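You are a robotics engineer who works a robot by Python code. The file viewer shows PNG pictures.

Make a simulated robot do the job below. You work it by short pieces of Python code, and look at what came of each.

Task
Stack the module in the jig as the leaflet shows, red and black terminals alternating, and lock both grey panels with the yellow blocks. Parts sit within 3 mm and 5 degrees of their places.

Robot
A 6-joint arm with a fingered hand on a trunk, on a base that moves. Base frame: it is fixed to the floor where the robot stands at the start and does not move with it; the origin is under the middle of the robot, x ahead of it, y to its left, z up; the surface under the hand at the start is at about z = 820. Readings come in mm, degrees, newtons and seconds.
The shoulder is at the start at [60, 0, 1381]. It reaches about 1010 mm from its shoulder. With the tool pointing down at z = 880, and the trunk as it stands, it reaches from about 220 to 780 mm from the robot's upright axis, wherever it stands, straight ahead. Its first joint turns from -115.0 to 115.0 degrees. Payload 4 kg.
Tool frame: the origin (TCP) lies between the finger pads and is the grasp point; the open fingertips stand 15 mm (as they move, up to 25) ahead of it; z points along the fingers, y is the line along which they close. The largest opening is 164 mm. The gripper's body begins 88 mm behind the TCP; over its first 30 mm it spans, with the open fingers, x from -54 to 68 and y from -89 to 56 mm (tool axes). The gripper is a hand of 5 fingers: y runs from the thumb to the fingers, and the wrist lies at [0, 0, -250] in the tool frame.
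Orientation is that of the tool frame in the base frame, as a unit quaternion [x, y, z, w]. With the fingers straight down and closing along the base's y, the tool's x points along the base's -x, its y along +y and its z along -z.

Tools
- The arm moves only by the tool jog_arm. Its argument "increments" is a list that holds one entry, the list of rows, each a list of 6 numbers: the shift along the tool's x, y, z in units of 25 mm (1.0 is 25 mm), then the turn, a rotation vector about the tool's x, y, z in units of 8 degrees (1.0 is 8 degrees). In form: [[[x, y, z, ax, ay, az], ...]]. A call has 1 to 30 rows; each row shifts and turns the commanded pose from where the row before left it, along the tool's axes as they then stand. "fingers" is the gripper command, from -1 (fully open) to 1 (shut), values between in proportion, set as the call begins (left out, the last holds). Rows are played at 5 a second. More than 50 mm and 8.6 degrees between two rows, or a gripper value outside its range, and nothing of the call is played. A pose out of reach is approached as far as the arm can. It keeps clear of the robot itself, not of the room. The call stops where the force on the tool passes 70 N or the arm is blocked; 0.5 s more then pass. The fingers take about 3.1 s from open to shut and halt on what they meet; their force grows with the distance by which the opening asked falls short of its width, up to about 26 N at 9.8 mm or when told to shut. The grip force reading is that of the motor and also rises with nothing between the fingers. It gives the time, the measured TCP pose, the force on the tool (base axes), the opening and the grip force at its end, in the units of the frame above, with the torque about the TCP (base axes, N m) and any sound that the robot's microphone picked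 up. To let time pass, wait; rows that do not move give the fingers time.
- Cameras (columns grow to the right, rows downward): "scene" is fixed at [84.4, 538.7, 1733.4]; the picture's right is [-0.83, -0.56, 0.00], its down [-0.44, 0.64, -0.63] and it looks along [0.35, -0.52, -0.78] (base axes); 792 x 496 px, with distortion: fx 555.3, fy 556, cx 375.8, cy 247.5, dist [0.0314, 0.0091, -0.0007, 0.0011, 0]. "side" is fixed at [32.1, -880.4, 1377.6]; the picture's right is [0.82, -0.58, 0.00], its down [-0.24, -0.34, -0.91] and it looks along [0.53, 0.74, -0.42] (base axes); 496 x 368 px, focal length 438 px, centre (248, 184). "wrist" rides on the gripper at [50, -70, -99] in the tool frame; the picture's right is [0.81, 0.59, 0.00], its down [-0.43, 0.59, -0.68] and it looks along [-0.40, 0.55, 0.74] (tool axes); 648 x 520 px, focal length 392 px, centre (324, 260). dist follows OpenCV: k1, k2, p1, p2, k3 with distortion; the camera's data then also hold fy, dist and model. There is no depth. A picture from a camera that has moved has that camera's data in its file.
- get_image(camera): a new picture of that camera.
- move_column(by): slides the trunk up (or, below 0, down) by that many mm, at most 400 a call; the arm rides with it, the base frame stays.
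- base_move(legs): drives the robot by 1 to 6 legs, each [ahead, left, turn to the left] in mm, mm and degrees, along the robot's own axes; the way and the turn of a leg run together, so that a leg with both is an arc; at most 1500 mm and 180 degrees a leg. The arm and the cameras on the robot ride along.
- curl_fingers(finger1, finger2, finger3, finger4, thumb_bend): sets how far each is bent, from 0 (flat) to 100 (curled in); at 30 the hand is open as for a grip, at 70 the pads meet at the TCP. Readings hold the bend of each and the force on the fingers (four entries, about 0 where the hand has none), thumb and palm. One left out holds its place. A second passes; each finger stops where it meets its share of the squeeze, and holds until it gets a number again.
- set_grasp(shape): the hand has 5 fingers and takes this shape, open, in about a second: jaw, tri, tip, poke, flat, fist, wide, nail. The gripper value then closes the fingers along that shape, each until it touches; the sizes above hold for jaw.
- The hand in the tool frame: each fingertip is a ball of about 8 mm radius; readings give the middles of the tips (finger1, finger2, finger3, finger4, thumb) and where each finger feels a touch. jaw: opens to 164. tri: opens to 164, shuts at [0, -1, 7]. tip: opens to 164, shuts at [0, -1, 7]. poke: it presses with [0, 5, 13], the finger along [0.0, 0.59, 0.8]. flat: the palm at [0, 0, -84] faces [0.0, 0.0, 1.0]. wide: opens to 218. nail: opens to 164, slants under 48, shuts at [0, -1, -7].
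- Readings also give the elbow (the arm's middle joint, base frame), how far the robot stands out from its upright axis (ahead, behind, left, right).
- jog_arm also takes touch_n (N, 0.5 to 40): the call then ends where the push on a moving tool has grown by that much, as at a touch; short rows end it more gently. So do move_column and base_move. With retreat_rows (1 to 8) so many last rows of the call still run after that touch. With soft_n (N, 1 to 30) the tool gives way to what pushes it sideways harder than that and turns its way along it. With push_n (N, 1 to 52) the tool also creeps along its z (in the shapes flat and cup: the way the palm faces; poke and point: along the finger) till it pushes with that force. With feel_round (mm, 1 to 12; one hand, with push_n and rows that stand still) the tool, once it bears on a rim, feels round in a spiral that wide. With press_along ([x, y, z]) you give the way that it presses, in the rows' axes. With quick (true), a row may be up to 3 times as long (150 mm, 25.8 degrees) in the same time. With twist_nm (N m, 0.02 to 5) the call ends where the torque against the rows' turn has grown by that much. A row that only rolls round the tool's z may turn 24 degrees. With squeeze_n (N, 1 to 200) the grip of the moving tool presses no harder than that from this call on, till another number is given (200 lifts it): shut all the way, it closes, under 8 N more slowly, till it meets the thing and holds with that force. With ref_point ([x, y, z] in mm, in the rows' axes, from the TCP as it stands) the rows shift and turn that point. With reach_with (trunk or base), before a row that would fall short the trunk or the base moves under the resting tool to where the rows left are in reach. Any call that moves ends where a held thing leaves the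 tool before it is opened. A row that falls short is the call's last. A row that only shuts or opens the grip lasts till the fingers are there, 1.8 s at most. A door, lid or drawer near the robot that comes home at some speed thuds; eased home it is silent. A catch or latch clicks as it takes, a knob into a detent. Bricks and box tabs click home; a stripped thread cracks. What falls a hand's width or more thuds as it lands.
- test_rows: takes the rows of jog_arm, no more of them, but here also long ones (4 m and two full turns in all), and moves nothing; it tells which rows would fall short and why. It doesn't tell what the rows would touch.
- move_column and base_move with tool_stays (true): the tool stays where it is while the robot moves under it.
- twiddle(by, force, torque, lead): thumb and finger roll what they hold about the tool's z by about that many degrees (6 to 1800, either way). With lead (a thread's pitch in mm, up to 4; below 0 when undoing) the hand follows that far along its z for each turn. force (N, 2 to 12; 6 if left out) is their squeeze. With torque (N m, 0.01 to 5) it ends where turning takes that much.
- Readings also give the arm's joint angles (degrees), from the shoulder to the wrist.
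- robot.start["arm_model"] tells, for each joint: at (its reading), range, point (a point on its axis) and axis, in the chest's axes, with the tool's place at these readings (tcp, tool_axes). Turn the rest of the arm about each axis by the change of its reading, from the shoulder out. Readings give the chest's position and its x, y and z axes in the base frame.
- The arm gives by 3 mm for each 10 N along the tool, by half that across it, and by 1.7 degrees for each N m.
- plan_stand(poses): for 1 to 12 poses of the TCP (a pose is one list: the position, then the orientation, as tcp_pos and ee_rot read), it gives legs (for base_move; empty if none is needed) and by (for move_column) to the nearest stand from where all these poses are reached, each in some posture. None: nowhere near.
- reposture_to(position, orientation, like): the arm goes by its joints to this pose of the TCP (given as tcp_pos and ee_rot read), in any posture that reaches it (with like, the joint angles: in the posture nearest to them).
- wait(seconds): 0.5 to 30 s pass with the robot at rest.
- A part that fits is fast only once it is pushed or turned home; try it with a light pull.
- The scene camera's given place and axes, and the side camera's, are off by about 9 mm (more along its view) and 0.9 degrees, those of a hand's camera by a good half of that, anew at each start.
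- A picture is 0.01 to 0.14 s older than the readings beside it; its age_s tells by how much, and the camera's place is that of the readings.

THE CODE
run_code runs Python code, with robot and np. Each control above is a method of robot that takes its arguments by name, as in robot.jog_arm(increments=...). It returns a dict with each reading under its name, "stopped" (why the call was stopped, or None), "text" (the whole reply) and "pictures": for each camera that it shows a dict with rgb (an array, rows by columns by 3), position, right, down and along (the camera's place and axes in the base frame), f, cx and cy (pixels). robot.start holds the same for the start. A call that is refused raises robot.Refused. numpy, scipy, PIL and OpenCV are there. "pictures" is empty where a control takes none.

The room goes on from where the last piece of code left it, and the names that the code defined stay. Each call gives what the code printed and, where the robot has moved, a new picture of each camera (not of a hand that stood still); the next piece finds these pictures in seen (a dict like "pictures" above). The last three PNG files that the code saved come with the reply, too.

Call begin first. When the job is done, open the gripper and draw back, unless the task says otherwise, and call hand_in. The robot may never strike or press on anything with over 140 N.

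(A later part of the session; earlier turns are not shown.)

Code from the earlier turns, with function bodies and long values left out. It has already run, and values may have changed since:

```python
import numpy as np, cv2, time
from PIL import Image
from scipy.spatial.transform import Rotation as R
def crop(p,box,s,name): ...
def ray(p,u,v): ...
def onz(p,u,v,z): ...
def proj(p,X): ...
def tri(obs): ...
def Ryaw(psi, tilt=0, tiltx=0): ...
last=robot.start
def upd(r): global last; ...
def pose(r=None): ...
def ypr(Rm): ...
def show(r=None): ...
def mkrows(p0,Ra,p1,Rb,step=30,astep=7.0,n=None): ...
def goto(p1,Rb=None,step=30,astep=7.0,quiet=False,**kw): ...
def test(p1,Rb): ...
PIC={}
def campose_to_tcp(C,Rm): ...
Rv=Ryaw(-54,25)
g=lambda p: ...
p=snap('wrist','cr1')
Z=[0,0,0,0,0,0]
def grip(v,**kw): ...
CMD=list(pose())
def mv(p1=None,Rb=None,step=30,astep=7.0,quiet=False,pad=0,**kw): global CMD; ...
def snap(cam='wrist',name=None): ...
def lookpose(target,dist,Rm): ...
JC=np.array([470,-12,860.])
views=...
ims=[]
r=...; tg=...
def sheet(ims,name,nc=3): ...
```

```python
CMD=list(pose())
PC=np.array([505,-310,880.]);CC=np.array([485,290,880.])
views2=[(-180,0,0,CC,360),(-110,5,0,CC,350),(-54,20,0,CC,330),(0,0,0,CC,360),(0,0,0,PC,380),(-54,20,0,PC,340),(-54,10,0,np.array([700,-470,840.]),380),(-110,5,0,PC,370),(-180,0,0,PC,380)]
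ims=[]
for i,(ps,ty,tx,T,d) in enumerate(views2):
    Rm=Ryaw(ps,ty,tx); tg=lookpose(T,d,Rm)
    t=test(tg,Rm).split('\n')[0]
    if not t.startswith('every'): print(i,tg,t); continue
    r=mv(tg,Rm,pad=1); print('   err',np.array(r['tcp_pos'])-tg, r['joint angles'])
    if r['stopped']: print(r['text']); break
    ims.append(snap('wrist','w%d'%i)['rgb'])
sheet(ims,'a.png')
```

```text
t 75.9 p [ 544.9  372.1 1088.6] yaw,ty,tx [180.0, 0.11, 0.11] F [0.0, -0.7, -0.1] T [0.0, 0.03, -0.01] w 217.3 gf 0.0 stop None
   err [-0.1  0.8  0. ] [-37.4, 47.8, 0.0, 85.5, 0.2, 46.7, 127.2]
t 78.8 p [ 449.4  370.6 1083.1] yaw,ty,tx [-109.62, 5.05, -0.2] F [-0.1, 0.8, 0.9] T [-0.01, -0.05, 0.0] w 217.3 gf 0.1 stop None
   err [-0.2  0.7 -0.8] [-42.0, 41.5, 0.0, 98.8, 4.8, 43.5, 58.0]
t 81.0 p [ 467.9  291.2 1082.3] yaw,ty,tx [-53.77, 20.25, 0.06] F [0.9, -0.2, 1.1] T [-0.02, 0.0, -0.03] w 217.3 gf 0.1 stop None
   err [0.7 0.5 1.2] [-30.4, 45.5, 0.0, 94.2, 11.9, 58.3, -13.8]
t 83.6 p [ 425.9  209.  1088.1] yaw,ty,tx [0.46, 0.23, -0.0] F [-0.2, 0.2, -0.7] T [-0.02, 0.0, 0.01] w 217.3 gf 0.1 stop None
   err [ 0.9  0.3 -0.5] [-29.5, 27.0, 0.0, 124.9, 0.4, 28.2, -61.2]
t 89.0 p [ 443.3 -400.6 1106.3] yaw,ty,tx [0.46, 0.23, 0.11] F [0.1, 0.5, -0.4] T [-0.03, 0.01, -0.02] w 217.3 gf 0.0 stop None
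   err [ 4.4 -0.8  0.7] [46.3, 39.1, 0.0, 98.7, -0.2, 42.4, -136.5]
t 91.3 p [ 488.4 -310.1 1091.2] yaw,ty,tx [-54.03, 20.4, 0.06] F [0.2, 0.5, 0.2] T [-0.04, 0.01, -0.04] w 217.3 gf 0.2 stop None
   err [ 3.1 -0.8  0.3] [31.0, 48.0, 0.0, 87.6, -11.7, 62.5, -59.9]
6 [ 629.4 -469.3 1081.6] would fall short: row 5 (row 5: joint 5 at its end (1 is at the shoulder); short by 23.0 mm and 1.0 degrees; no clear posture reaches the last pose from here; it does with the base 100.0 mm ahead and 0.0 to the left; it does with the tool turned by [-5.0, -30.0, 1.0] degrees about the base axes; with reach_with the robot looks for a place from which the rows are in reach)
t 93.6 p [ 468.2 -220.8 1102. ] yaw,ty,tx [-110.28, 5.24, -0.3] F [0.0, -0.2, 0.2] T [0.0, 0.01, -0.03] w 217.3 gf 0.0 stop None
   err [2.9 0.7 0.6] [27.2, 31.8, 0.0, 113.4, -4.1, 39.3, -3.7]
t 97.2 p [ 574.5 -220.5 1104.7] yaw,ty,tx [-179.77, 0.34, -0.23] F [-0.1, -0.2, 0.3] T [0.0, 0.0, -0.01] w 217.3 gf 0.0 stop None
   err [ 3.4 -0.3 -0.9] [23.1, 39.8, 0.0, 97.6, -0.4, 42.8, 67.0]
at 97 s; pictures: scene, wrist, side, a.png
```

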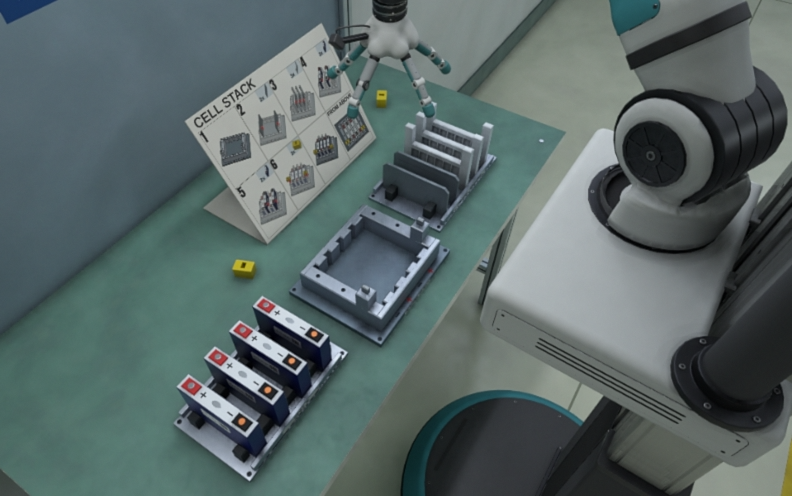

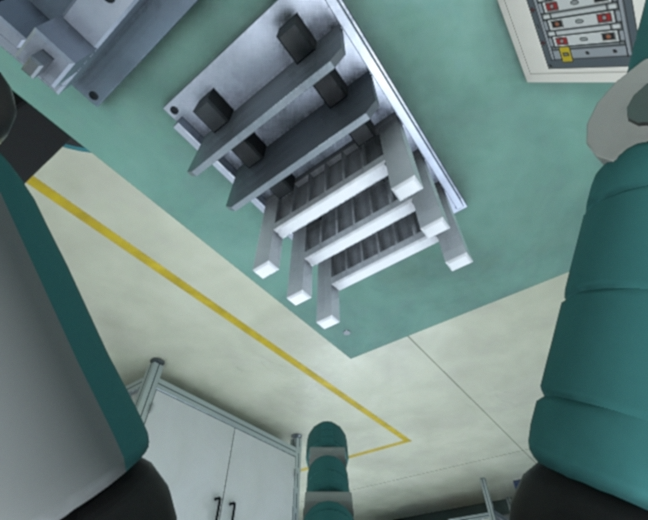

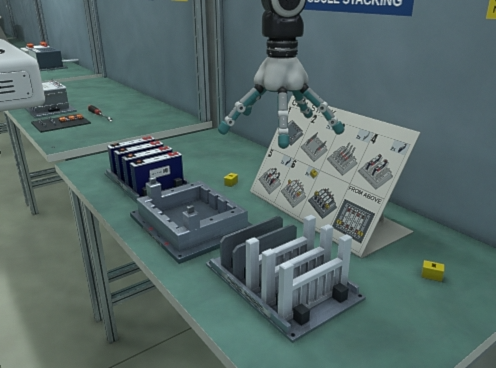

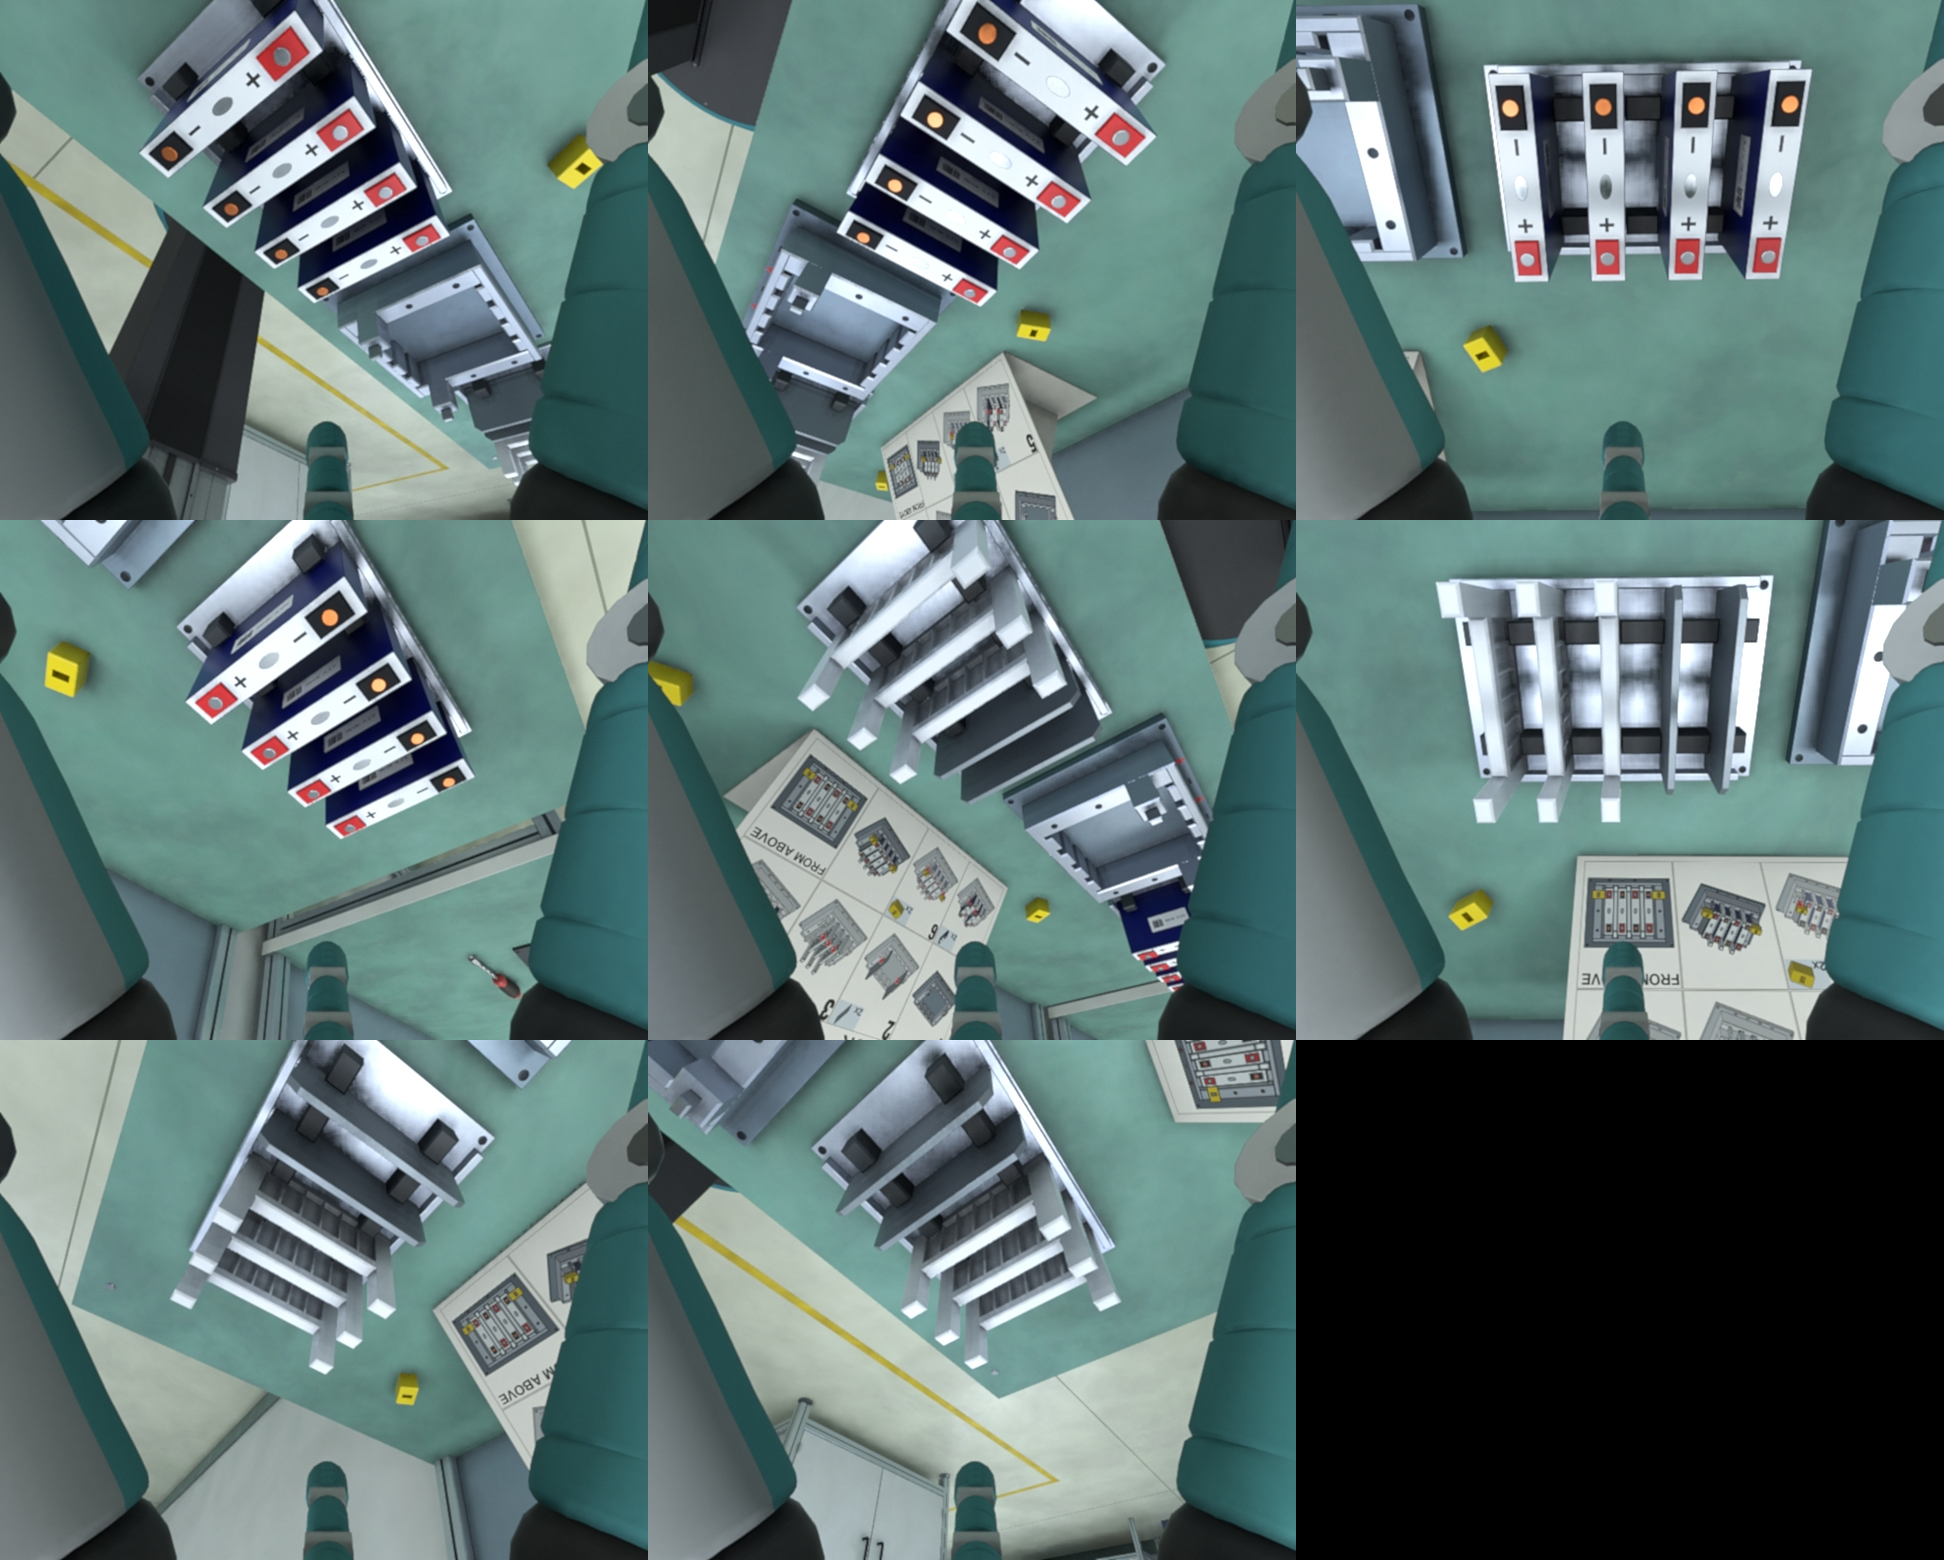

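```python
from scipy.optimize import least_squares
from scipy import ndimage as ndi
import pickle
LM={}
LM['J_FR']=tri([(PIC['v3'],177,48),(PIC['v2'],184,59),(PIC['w8'],94,96)])[0]
LM['J_FL']=tri([(PIC['v3'],486,48),(PIC['v2'],480,59),(PIC['v6'],146,121)])[0]
LM['J_BL']=tri([(PIC['v7'],197,27),(PIC['v4'],491,169),(PIC['v5'],476,35)])[0]
LM['J_BR']=tri([(PIC['v7'],476,102),(PIC['v0'],162,132),(PIC['v1'],180,216)])[0]
for n,a,b in [('H_R1',(209,180),(421,213)),('H_R2',(216,253),(445,151)),('H_L1',(456,179),(210,168)),('H_L2',(449,252),(218,95)),('P_FL',(124,108),(460,256)),('P_BL',(151,294),(531,99)),('C_FR',(546,105),(123,191)),('C_BR',(521,276),(123,12))]:
    LM[n]=tri([(PIC['v3'],*a),(PIC['v7'],*b)])[0]
LM['P_BR']=tri([(PIC['w4'],160,89),(PIC['w5'],190,252)])[0]
LM['C_FL']=onz(PIC['w0'],149,81,LM['C_FR'][2])
LM['C_BL']=onz(PIC['w1'],505,64,LM['C_FR'][2])
for k,v in LM.items(): print(k,v)
def gray(p): return p['rgb'].astype(np.float32).mean(2)
def circle_px(p,X,r,n=24):
    a=np.linspace(0,2*np.pi,n,endpoint=False)
    return proj(p,X+np.stack([r*np.cos(a),r*np.sin(a),0*a],1))
def samp(g,uv): return ndi.map_coordinates(g,[uv[...,1]-0.5,uv[...,0]-0.5],order=1,mode='nearest')
def find_hole(p,X,sr=8,rad=3.5):
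    # pixel convention: centre of pixel i is i+0.5
    if (X-p['position'])@p['along']<50: return None
    c=proj(p,X)[0]
    if not(6<c[0]<642 and 6<c[1]<514): return None
    g=gray(p)
    inn=np.vstack([circle_px(p,X,rad*0.55,12),c[None]])-c
    out=circle_px(p,X,rad*1.65,24)-c
    dd=np.stack(np.meshgrid(np.arange(-sr,sr+.1,.5),np.arange(-sr,sr+.1,.5)),-1).reshape(-1,2)
    a=samp(g,c+dd[:,None]+inn[None]); b=samp(g,c+dd[:,None]+out[None])
    sc=(np.percentile(b,8,axis=1)-a.max(1))/(np.percentile(b,50,axis=1)+20)
    i=np.argmax(sc)
    if sc[i]<0.15: return None
    c1=c+dd[i]
    # refine by radial edge positions
    e=circle_px(p,X,rad,24)-c
    ts=np.linspace(0.3,1.7,29)
    for it in range(3):
        pr=samp(g,c1+e[:,None,:]*ts[None,:,None])
        mid=(pr[:,:4].mean(1)+pr[:,-3:].mean(1))/2
        t=np.array([np.interp(m,np.maximum.accumulate(q),ts) for m,q in zip(mid,pr)])
        c1=c1+2*(e*(t-t.mean())[:,None]).mean(0)
    return c1,float(sc[i]),float(t.mean()*rad)
VN=[k for k in PIC if k not in('jig1b',)]
OBS=[]
for vn in VN:
    s=''
    for ln,X in LM.items():
        f=find_hole(PIC[vn],X)
        if f: OBS.append((vn,ln,f[0])); s+=' %s(%.0f,%.0f|%.1f)'%(ln,*(f[0]-proj(PIC[vn],X)[0]),f[2])
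    print(vn,s)
```

```text
J_FR [ 367.8 -135.3  829.8]
J_FL [362.9 122.2 831.9]
J_BL [570.9 124.3 829.4]
J_BR [ 572.  -132.7  832.3]
H_R1 [ 470.7 -104.9  878.1]
H_R2 [ 530.5 -102.5  881.7]
H_L1 [467.1  91.3 879.3]
H_L2 [527.2  91.9 880.1]
P_FL [ 414.3 -191.1  825. ]
P_BL [ 588.4 -183.9  832.3]
C_FR [406.5 180.7 827.5]
C_BR [564.3 182.3 831. ]
P_BR [ 594.  -451.7  823.5]
C_FL [400.7 435.9 827.5]
C_BL [555.6 443.2 827.5]
leaf0  J_BR(5,-1|3.7) H_R1(7,-4|4.0) H_R2(4,-4|4.0) P_BL(2,-4|3.5)
leaf1 
leaf2 
jig1  J_FR(-2,-4|3.8) J_BR(-0,0|3.2) H_R1(2,-3|4.1) H_R2(1,-3|4.1) H_L1(3,-3|4.1) H_L2(3,-3|4.1) P_BL(0,-3|3.7) C_FR(3,-2|3.9)
pr1  J_FR(8,-0|3.9) J_BR(6,2|3.8) H_R1(8,0|4.0) H_R2(3,-0|4.0) P_FL(9,1|3.7) P_BL(2,-1|3.6) P_BR(-1,2|3.0)
cr1  J_FL(-4,-4|3.9) J_BL(-2,-3|3.9)
v0  J_FL(2,-1|3.9) J_BR(2,1|3.9) H_R1(4,-1|4.1) H_R2(3,-4|4.1) H_L1(3,-1|3.9) H_L2(3,-2|3.8) P_BL(2,-5|3.8) C_FR(3,-1|3.5) C_BR(3,-3|3.4)
v1  J_FL(2,-1|4.0) J_BR(2,2|3.8) H_R1(4,-0|4.0) H_R2(3,-2|4.0) H_L1(3,-1|3.9) H_L2(3,-1|3.9) P_FL(4,1|3.7) P_BL(2,-3|3.7) C_FR(3,-0|3.7) C_BR(3,-2|3.5)
v2  J_FR(1,1|4.0) J_FL(1,-0|4.0) J_BL(-9,-4|4.3) J_BR(2,1|3.4) H_R1(3,-1|4.0) H_R2(2,-3|3.9) H_L1(3,-2|4.0) H_L2(3,-2|3.9) P_FL(4,1|3.8) P_BL(2,-3|3.5) C_FR(4,-1|3.8) C_BR(3,-3|3.5)
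v3  J_FR(-1,-1|3.6) J_BR(1,2|3.6) H_R1(3,-0|4.0) H_R2(2,-1|4.0) H_L1(4,-1|4.0) H_L2(4,-0|4.0) P_FL(2,0|3.9) P_BL(1,-1|3.7) C_FR(4,-0|3.9) C_BR(3,-1|3.7)
v4  J_FR(0,0|3.9) J_BL(3,-0|3.8) J_BR(-4,-5|4.2) H_R1(2,-2|4.0) H_R2(2,-3|3.8) H_L1(3,-3|4.1) H_L2(4,-3|4.1) P_FL(2,-1|3.7) P_BL(1,-3|3.4) C_BR(3,-4|3.8)
v5  J_BL(2,1|4.0) H_R1(2,-1|3.8) H_R2(2,-2|3.9) H_L1(3,-3|4.0) H_L2(3,-3|4.1) P_BL(2,-2|3.4)
v6  J_FL(2,1|3.9) J_BR(2,-1|3.9) H_R1(-1,-1|3.9) H_R2(-0,-3|3.9) H_L1(-1,-2|4.1) H_L2(-1,-4|4.1) P_FL(-0,-0|3.5) P_BL(0,-2|3.6) C_FR(-0,-2|3.9)
v7  J_BL(4,3|3.9) J_BR(4,-1|3.9) H_R1(2,1|4.0) H_R2(3,-0|4.0) H_L1(3,-0|4.0) H_L2(3,-0|4.0) P_FL(1,1|3.6) P_BL(3,1|3.7) C_FR(3,-1|3.7) C_BR(4,0|3.8)
w0  J_FL(3,4|3.4) J_BL(1,6|3.8) J_BR(3,2|3.6) H_R1(1,2|3.6) H_R2(1,-0|3.7) H_L1(1,1|3.7) H_L2(0,1|3.8) C_FL(1,1|3.8)
w1  J_FL(-2,1|3.7) J_BL(-4,1|3.2) H_R1(-1,-2|3.7) H_R2(-0,-4|3.6) H_L1(-1,-3|3.8) H_L2(-1,-3|3.8) C_BL(-1,4|3.8)
w2  J_FL(-5,-5|4.0) J_BL(-3,-4|3.9) H_L1(1,-5|4.1) H_L2(2,-5|4.1)
w3  J_BL(2,-7|4.0) C_BR(6,-6|3.8)
w4  J_FR(3,4|3.8) J_BR(2,3|3.6) H_R1(3,2|3.7) H_R2(2,-1|3.7) H_L1(2,1|3.7) H_L2(2,0|3.6) P_BR(-0,1|3.8)
w5  J_BR(8,3|3.9) H_R2(6,1|4.0) P_BL(3,-1|3.6) P_BR(1,-1|3.6)
w7  J_BR(9,-1|4.0) P_BL(3,-0|3.7)
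w8  J_FR(0,-1|4.0) P_FL(-0,-4|3.8)
at 97 s; pictures: none, as the robot has not moved
```

```python
def camR(p): return R.from_matrix(np.stack([p['right'],p['down'],p['along']],1))
dts=[];drs=[]
for vn in VN:
    p=PIC[vn];Rt=R.from_quat(p['q'])
    dts.append(Rt.inv().apply(p['position']-p['tcp'])); drs.append((Rt.inv()*camR(p)))
dts=np.array(dts); RC0=R.concatenate(drs).mean()
np.set_printoptions(precision=2)
print(dts.mean(0),dts.std(0),np.degrees(np.array([(RC0.inv()*d).as_rotvec() for d in drs]).std(0)))
print(RC0.as_matrix().T)
TC0=np.array([50,-70,-99.])
F=392.5
def mkcam(pos,Rt,he):
    Rc=Rt*RC0*R.from_rotvec(np.radians(he[3:6])); M=Rc.as_matrix()
    return dict(position=pos+Rt.apply(TC0+he[:3]),right=M[:,0],down=M[:,1],along=M[:,2],f=F*(1+(he[6] if len(he)>6 else 0)),cx=324.,cy=260.)
def readings(p):
    # two independent readings of the tool pose
    R1=R.from_quat(p['q']); R2=camR(p)*RC0.inv()
    return [(p['tcp'],R1),(p['position']-R2.apply(TC0),R2)]
LN=list(LM)
def runBA(OBS,VN,fs=1e-4):
    vs=[v for v in VN if sum(o[0]==v for o in OBS)>=1]
    RD={v:readings(PIC[v]) for v in vs}
    x0=np.concatenate([np.zeros(7),np.concatenate([LM[l] for l in LN]),np.zeros(6*len(vs))])
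    def unpack(x):
        he=x[:7];L=dict(zip(LN,x[7:7+3*len(LN)].reshape(-1,3)));d=x[7+3*len(LN):].reshape(-1,6)
        T={v:(RD[v][0][0]+d[i,:3],R.from_rotvec(np.radians(d[i,3:]))*RD[v][0][1]) for i,v in enumerate(vs)}
        return he,L,T
    def res(x,split=False):
        he,L,T=unpack(x); cams={v:mkcam(*T[v],he) for v in vs}
        e=np.array([proj(cams[v],L[l])[0]-uv for v,l,uv in OBS])
        pr=[]
        for v in vs:
            for pp,RR in RD[v]:
                pr+=list((T[v][0]-pp)/1.0)+list(np.degrees((T[v][1]*RR.inv()).as_rotvec())/0.2)
        pr+=list(he[:3]/5)+list(he[3:6]/0.6)+[he[6]/fs]
        for l in LN:
            if l[0] in 'PC' and l!='P_BL': pr.append((L[l][2]-L['P_BL'][2])/0.3)
        if split: return e,np.array(pr)
        n=np.linalg.norm(e,axis=1,keepdims=True)/0.2
        w=np.sqrt(np.log1p(n**2/4)*4/(n**2+1e-9))
        return np.concatenate([(e/0.2*w).ravel(),pr])
    s=least_squares(lambda x:np.concatenate([res(x,True)[0].ravel()/2,res(x,True)[1]]),x0,max_nfev=8,loss='soft_l1')
    s=least_squares(res,s.x,max_nfev=25)
    e,pr=res(s.x,True)
    cov=np.linalg.inv(s.jac.T@s.jac)
    return unpack(s.x),e,pr,np.sqrt(np.diag(cov)),vs
t=time.time()
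(HE,L,T),e,pr,sd,vs=runBA(OBS,VN)
print(time.time()-t,'HE',HE,sd[:7])
for l in LN: print(l,L[l])
for o,ee in zip(OBS,e):
    if np.linalg.norm(ee)>0.5: print(o[0],o[1],ee)
print('median',np.median(np.linalg.norm(e,axis=1)))
q=pr[:12*len(vs)].reshape(-1,2,6); print(q.std(0))
```

```text
[ 50.99 -69.59 -98.94] [1.14 0.95 0.89] [0.1  0.08 0.1 ]
[[ 0.81  0.59 -0.  ]
 [-0.43  0.59 -0.68]
 [-0.4   0.55  0.74]]
24.87484383583069 HE [-2.21 -0.51  3.7  -0.17  0.08 -0.37  0.  ] [0.36 0.37 1.14 0.05 0.05 0.06 0.  ]
J_FR [ 368.36 -135.58  833.76]
J_FL [362.3  117.93 833.43]
J_BL [566.05 122.84 833.52]
J_BR [ 571.96 -130.76  833.67]
H_R1 [ 469.47 -103.67  877.78]
H_R2 [ 529.39 -102.25  877.79]
H_L1 [464.85  90.94 877.73]
H_L2 [524.78  92.39 877.72]
P_FL [ 415.11 -188.31  827.58]
P_BL [ 587.73 -184.24  827.54]
C_FR [404.85 178.92 827.51]
C_BR [560.63 182.67 827.44]
P_BR [ 594.01 -452.03  827.63]
C_FL [398.81 435.09 827.54]
C_BL [554.38 438.28 827.54]
jig1 J_BR [ 0.92 -0.01]
v2 J_BL [11.49  3.99]
v4 J_BR [6.13 5.1 ]
w1 J_BL [ 0.35 -0.44]
median 0.055907175235947834
[[0.75 0.58 0.53 0.55 0.29 0.6 ]
 [0.63 0.71 0.47 0.37 0.36 0.56]]
at 97 s; pictures: none, as the robot has not moved
```

```python
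OBS=[o for o,ee in zip(OBS,e) if np.linalg.norm(ee)<0.5]
LM.update(L)
CAM={v:dict(mkcam(*T[v],HE),rgb=PIC[v]['rgb']) for v in T}
def frame_from(FR,FL,BL,BR):
    c=(FR+FL+BL+BR)/4; a=(BL+BR-FL-FR); b=(FL+BL-FR-BR)
    yaw=(np.arctan2(a[1],a[0])+np.arctan2(b[1],b[0])-np.pi/2)/2
    return c,np.degrees(yaw)
JO,JY=frame_from(LM['J_FR'],LM['J_FL'],LM['J_BL'],LM['J_BR']); print(JO,JY)
class Fr:
    def __init__(s,o,yaw): s.o=np.array([o[0],o[1],0.]); s.yaw=yaw; s.R=R.from_euler('z',yaw,degrees=True)
    def w(s,X): return s.o+s.R.apply(np.array(X,float))
    def l(s,X): return s.R.inv().apply(np.array(X,float)-s.o)
JF=Fr(JO,JY)
PF=Fr((LM['P_FL']+LM['P_BR'])/2,np.degrees(np.arctan2(*(LM['P_BL']-LM['P_BR'])[[1,0]]))-90)
CF=Fr((LM['C_FR']+LM['C_BL']+LM['C_FL']+LM['C_BR'])/4,frame_from(LM['C_FR'],LM['C_FL'],LM['C_BL'],LM['C_BR'])[1])
print(PF.o,PF.yaw,CF.o,CF.yaw)
for l in LN: print(l,{'J':JF,'H':JF,'P':PF,'C':CF}[l[0]].l(LM[l]))
def ortho(cam,Fm,z,xr,yr,s=5,tick=10):
    # picture: up=+x, left=+y
    xs=xr[1]-(np.arange(int((xr[1]-xr[0])*s))+.5)/s; ys=yr[1]-(np.arange(int((yr[1]-yr[0])*s))+.5)/s
    X,Y=np.meshgrid(xs,ys,indexing='ij')
    uv=proj(cam,Fm.w(np.stack([X.ravel(),Y.ravel(),np.full(X.size,z)],1))).reshape(*X.shape,2).astype(np.float32)-0.5
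    im=cv2.remap(cam['rgb'],uv[...,0],uv[...,1],cv2.INTER_CUBIC)
    im=np.ascontiguousarray(im)
    for x in np.arange(np.ceil(xr[0]/tick)*tick,xr[1],tick):
        j=int((xr[1]-x)*s); cv2.line(im,(0,j),(8,j),(255,255,0),1); cv2.putText(im,'%d'%x,(10,j+4),0,0.35,(255,60,0),1)
    for y in np.arange(np.ceil(yr[0]/tick)*tick,yr[1],tick):
        j=int((yr[1]-y)*s); cv2.line(im,(j,0),(j,8),(255,255,0),1); cv2.putText(im,'%d'%y,(j-10,20),0,0.35,(255,60,0),1)
    return im
Image.fromarray(ortho(CAM['v3'],JF,877.75,(-110,110),(-130,130),5)).save('a.png')
Image.fromarray(ortho(CAM['v7'],JF,877.75,(-110,110),(-130,130),5)).save('b.png')
```

```text
[467.17  -6.39 833.6 ] 1.3597647955272196
[ 504.56 -320.17    0.  ] 1.3427330860632054 [479.67 308.74   0.  ] 1.3265474610634458
J_FR [-101.85 -126.81  833.76]
J_FL [-101.88  126.78  833.43]
J_BL [101.92 126.85 833.52]
J_BR [ 101.81 -126.82  833.67]
H_R1 [ -0.01 -97.3  877.78]
H_R2 [ 59.93 -97.31 877.79]
H_L1 [ -0.    97.36 877.73]
H_L2 [ 59.93  97.38 877.72]
P_FL [-86.34 133.92 827.58]
P_BL [ 86.34 133.94 827.54]
C_FR [ -77.8  -128.05  827.51]
C_BR [  78.02 -127.91  827.44]
P_BR [  86.34 -133.92  827.63]
C_FL [-77.91 128.19 827.54]
C_BL [ 77.69 127.77 827.54]
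at 97 s; pictures: a.png, b.png
```

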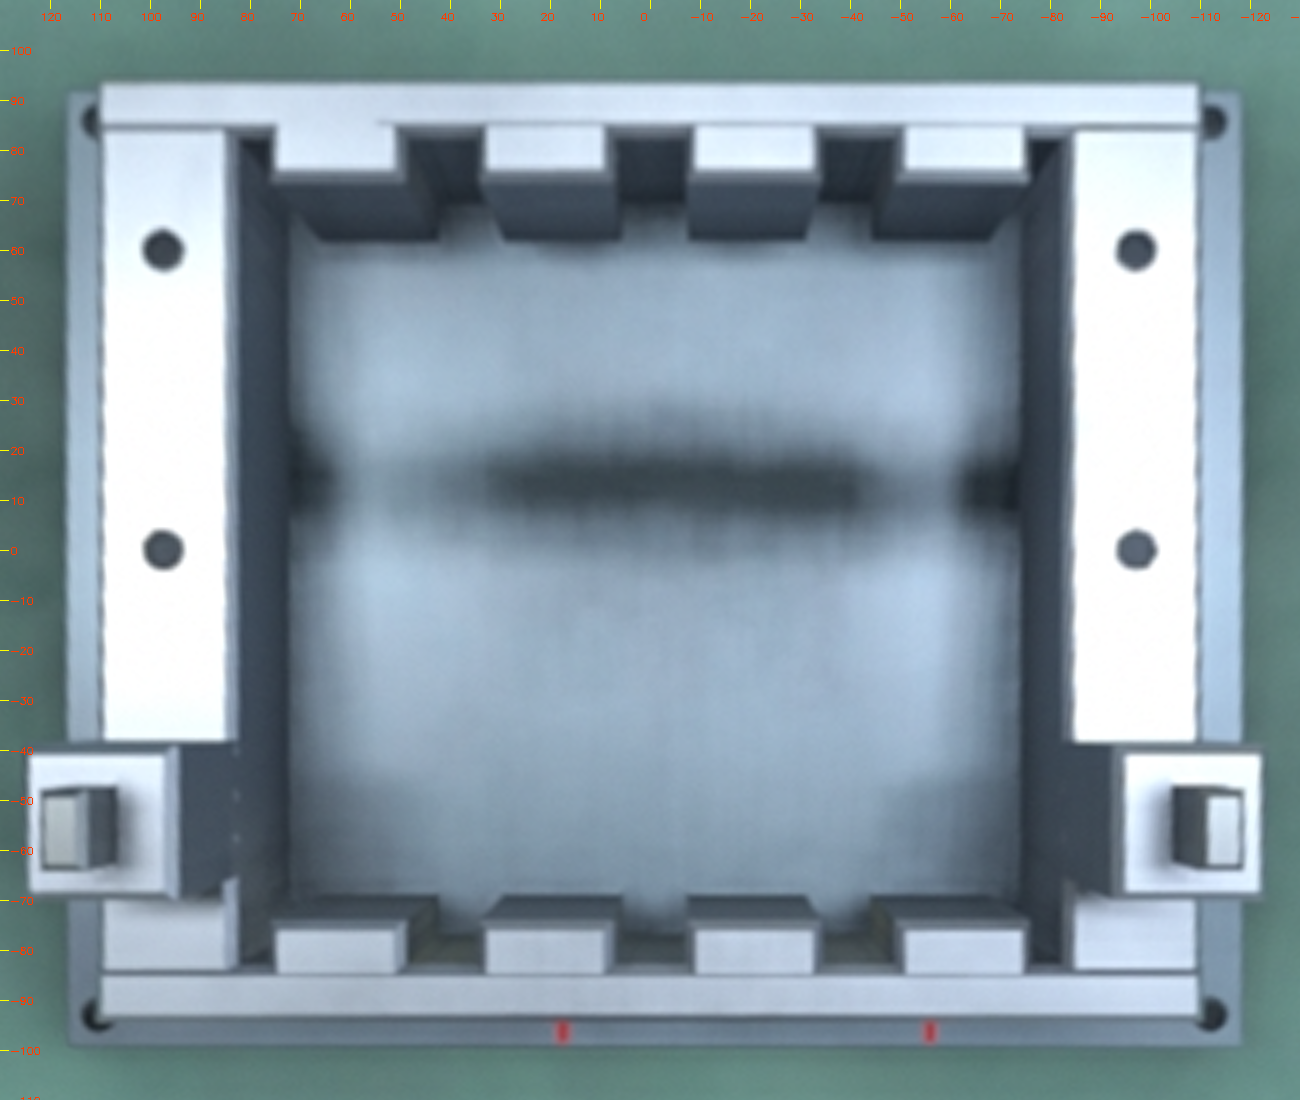

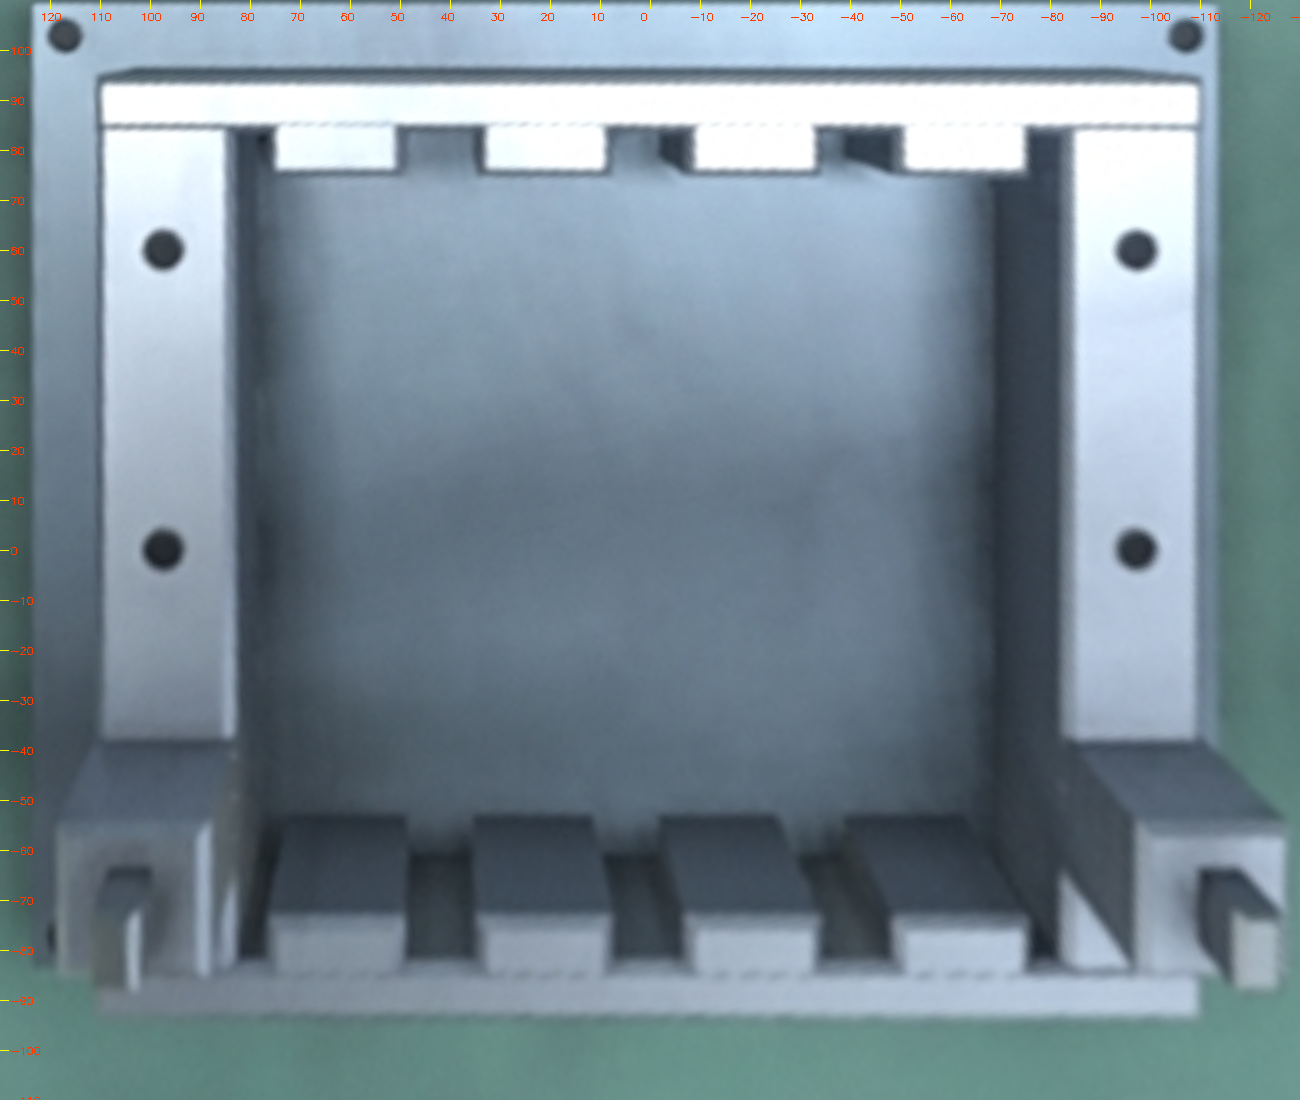

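```python
def zoom(cam,X,half=40,s=8):
    c=proj(cam,X)[0]; x0=int(c[0])-half; y0=int(c[1])-half
    im=np.array(Image.fromarray(cam['rgb']).crop((x0,y0,x0+2*half,y0+2*half)).resize((2*half*s,2*half*s),Image.BICUBIC))
    return im,(x0,y0)
def best_z(Fm,xr,yr,zs,vns):
    out=[]
    for z in zs:
        ims=[cv2.GaussianBlur(ortho(CAM[v],Fm,z,xr,yr,2,tick=1e4).astype(np.float32).mean(2),(0,0),1) for v in vns]
        gs=[np.hypot(cv2.Sobel(i,cv2.CV_32F,1,0),cv2.Sobel(i,cv2.CV_32F,0,1)) for i in ims]
        gs=[(g-g.mean())/g.std() for g in gs]
        out.append((np.mean(gs,0)**2).mean())
    out=np.array(out); i=out.argmax(); return zs[i],out[i]
print('cell top',best_z(CF,(-78,78),(-50,50),np.arange(905,945,0.5),['cr1','w0','w1','w2','w3']))
print('post top',best_z(JF,(-70,-34),(80,114),np.arange(900,935,0.5),['jig1','v1','v2','v3','v4','v5']))
print('spacer post top',best_z(PF,(-90,-55),(-110,10),np.arange(930,965,0.5),['pr1','w4','w5','w7','w8']))
print('spacer bar top',best_z(PF,(-40,40),(-110,10),np.arange(890,930,0.5),['pr1','w4','w5','w7','w8']))
print('panel top',best_z(PF,(-85,85),(25,110),np.arange(890,930,0.5),['pr1','w5','w7','w8','v1','v7']))
```

```text
cell top (np.float64(923.5), np.float32(0.73307043))
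post top (np.float64(913.5), np.float32(0.48616815))
spacer post top (np.float64(945.0), np.float32(0.51772505))
spacer bar top (np.float64(901.0), np.float32(0.63874614))
panel top (np.float64(906.5), np.float32(0.45077917))
at 97 s; pictures: none, as the robot has not moved
```

```python
Image.fromarray(np.vstack([ortho(CAM['pr1'],PF,901,(-100,100),(-140,140),4),ortho(CAM['w5'],PF,907,(-100,100),(-140,140),4)])).save('a.png')
Image.fromarray(np.vstack([ortho(CAM['w5'],PF,945,(-100,100),(-140,140),4),ortho(CAM['w2'],CF,923.5,(-100,100),(-140,140),4)])).save('b.png')
def orthoV(cam,Fm,y,xr,zr,s=5,tick=10):
    xs=xr[0]+(np.arange(int((xr[1]-xr[0])*s))+.5)/s; zs=zr[1]-(np.arange(int((zr[1]-zr[0])*s))+.5)/s
    Zz,X=np.meshgrid(zs,xs,indexing='ij')
    uv=proj(cam,Fm.w(np.stack([X.ravel(),np.full(X.size,y),Zz.ravel()],1))).reshape(*X.shape,2).astype(np.float32)-0.5
    im=np.ascontiguousarray(cv2.remap(cam['rgb'],uv[...,0],uv[...,1],cv2.INTER_CUBIC))
    for z in np.arange(np.ceil(zr[0]/tick)*tick,zr[1],tick):
        j=int((zr[1]-z)*s); cv2.line(im,(0,j),(8,j),(255,255,0),1); cv2.putText(im,'%d'%z,(10,j+4),0,0.35,(255,60,0),1)
    for x in np.arange(np.ceil(xr[0]/tick)*tick,xr[1],tick):
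        j=int((x-xr[0])*s); cv2.line(im,(j,0),(j,8),(255,255,0),1); cv2.putText(im,'%d'%x,(j-10,20),0,0.35,(255,60,0),1)
    return im
Image.fromarray(np.vstack([orthoV(CAM['v6'],PF,101,(-100,100),(820,950),5),orthoV(CAM['w8'],PF,2,(-100,100),(820,960),5)])).save('c.png')
```

```text
at 97 s; pictures: a.png, b.png, c.png
```

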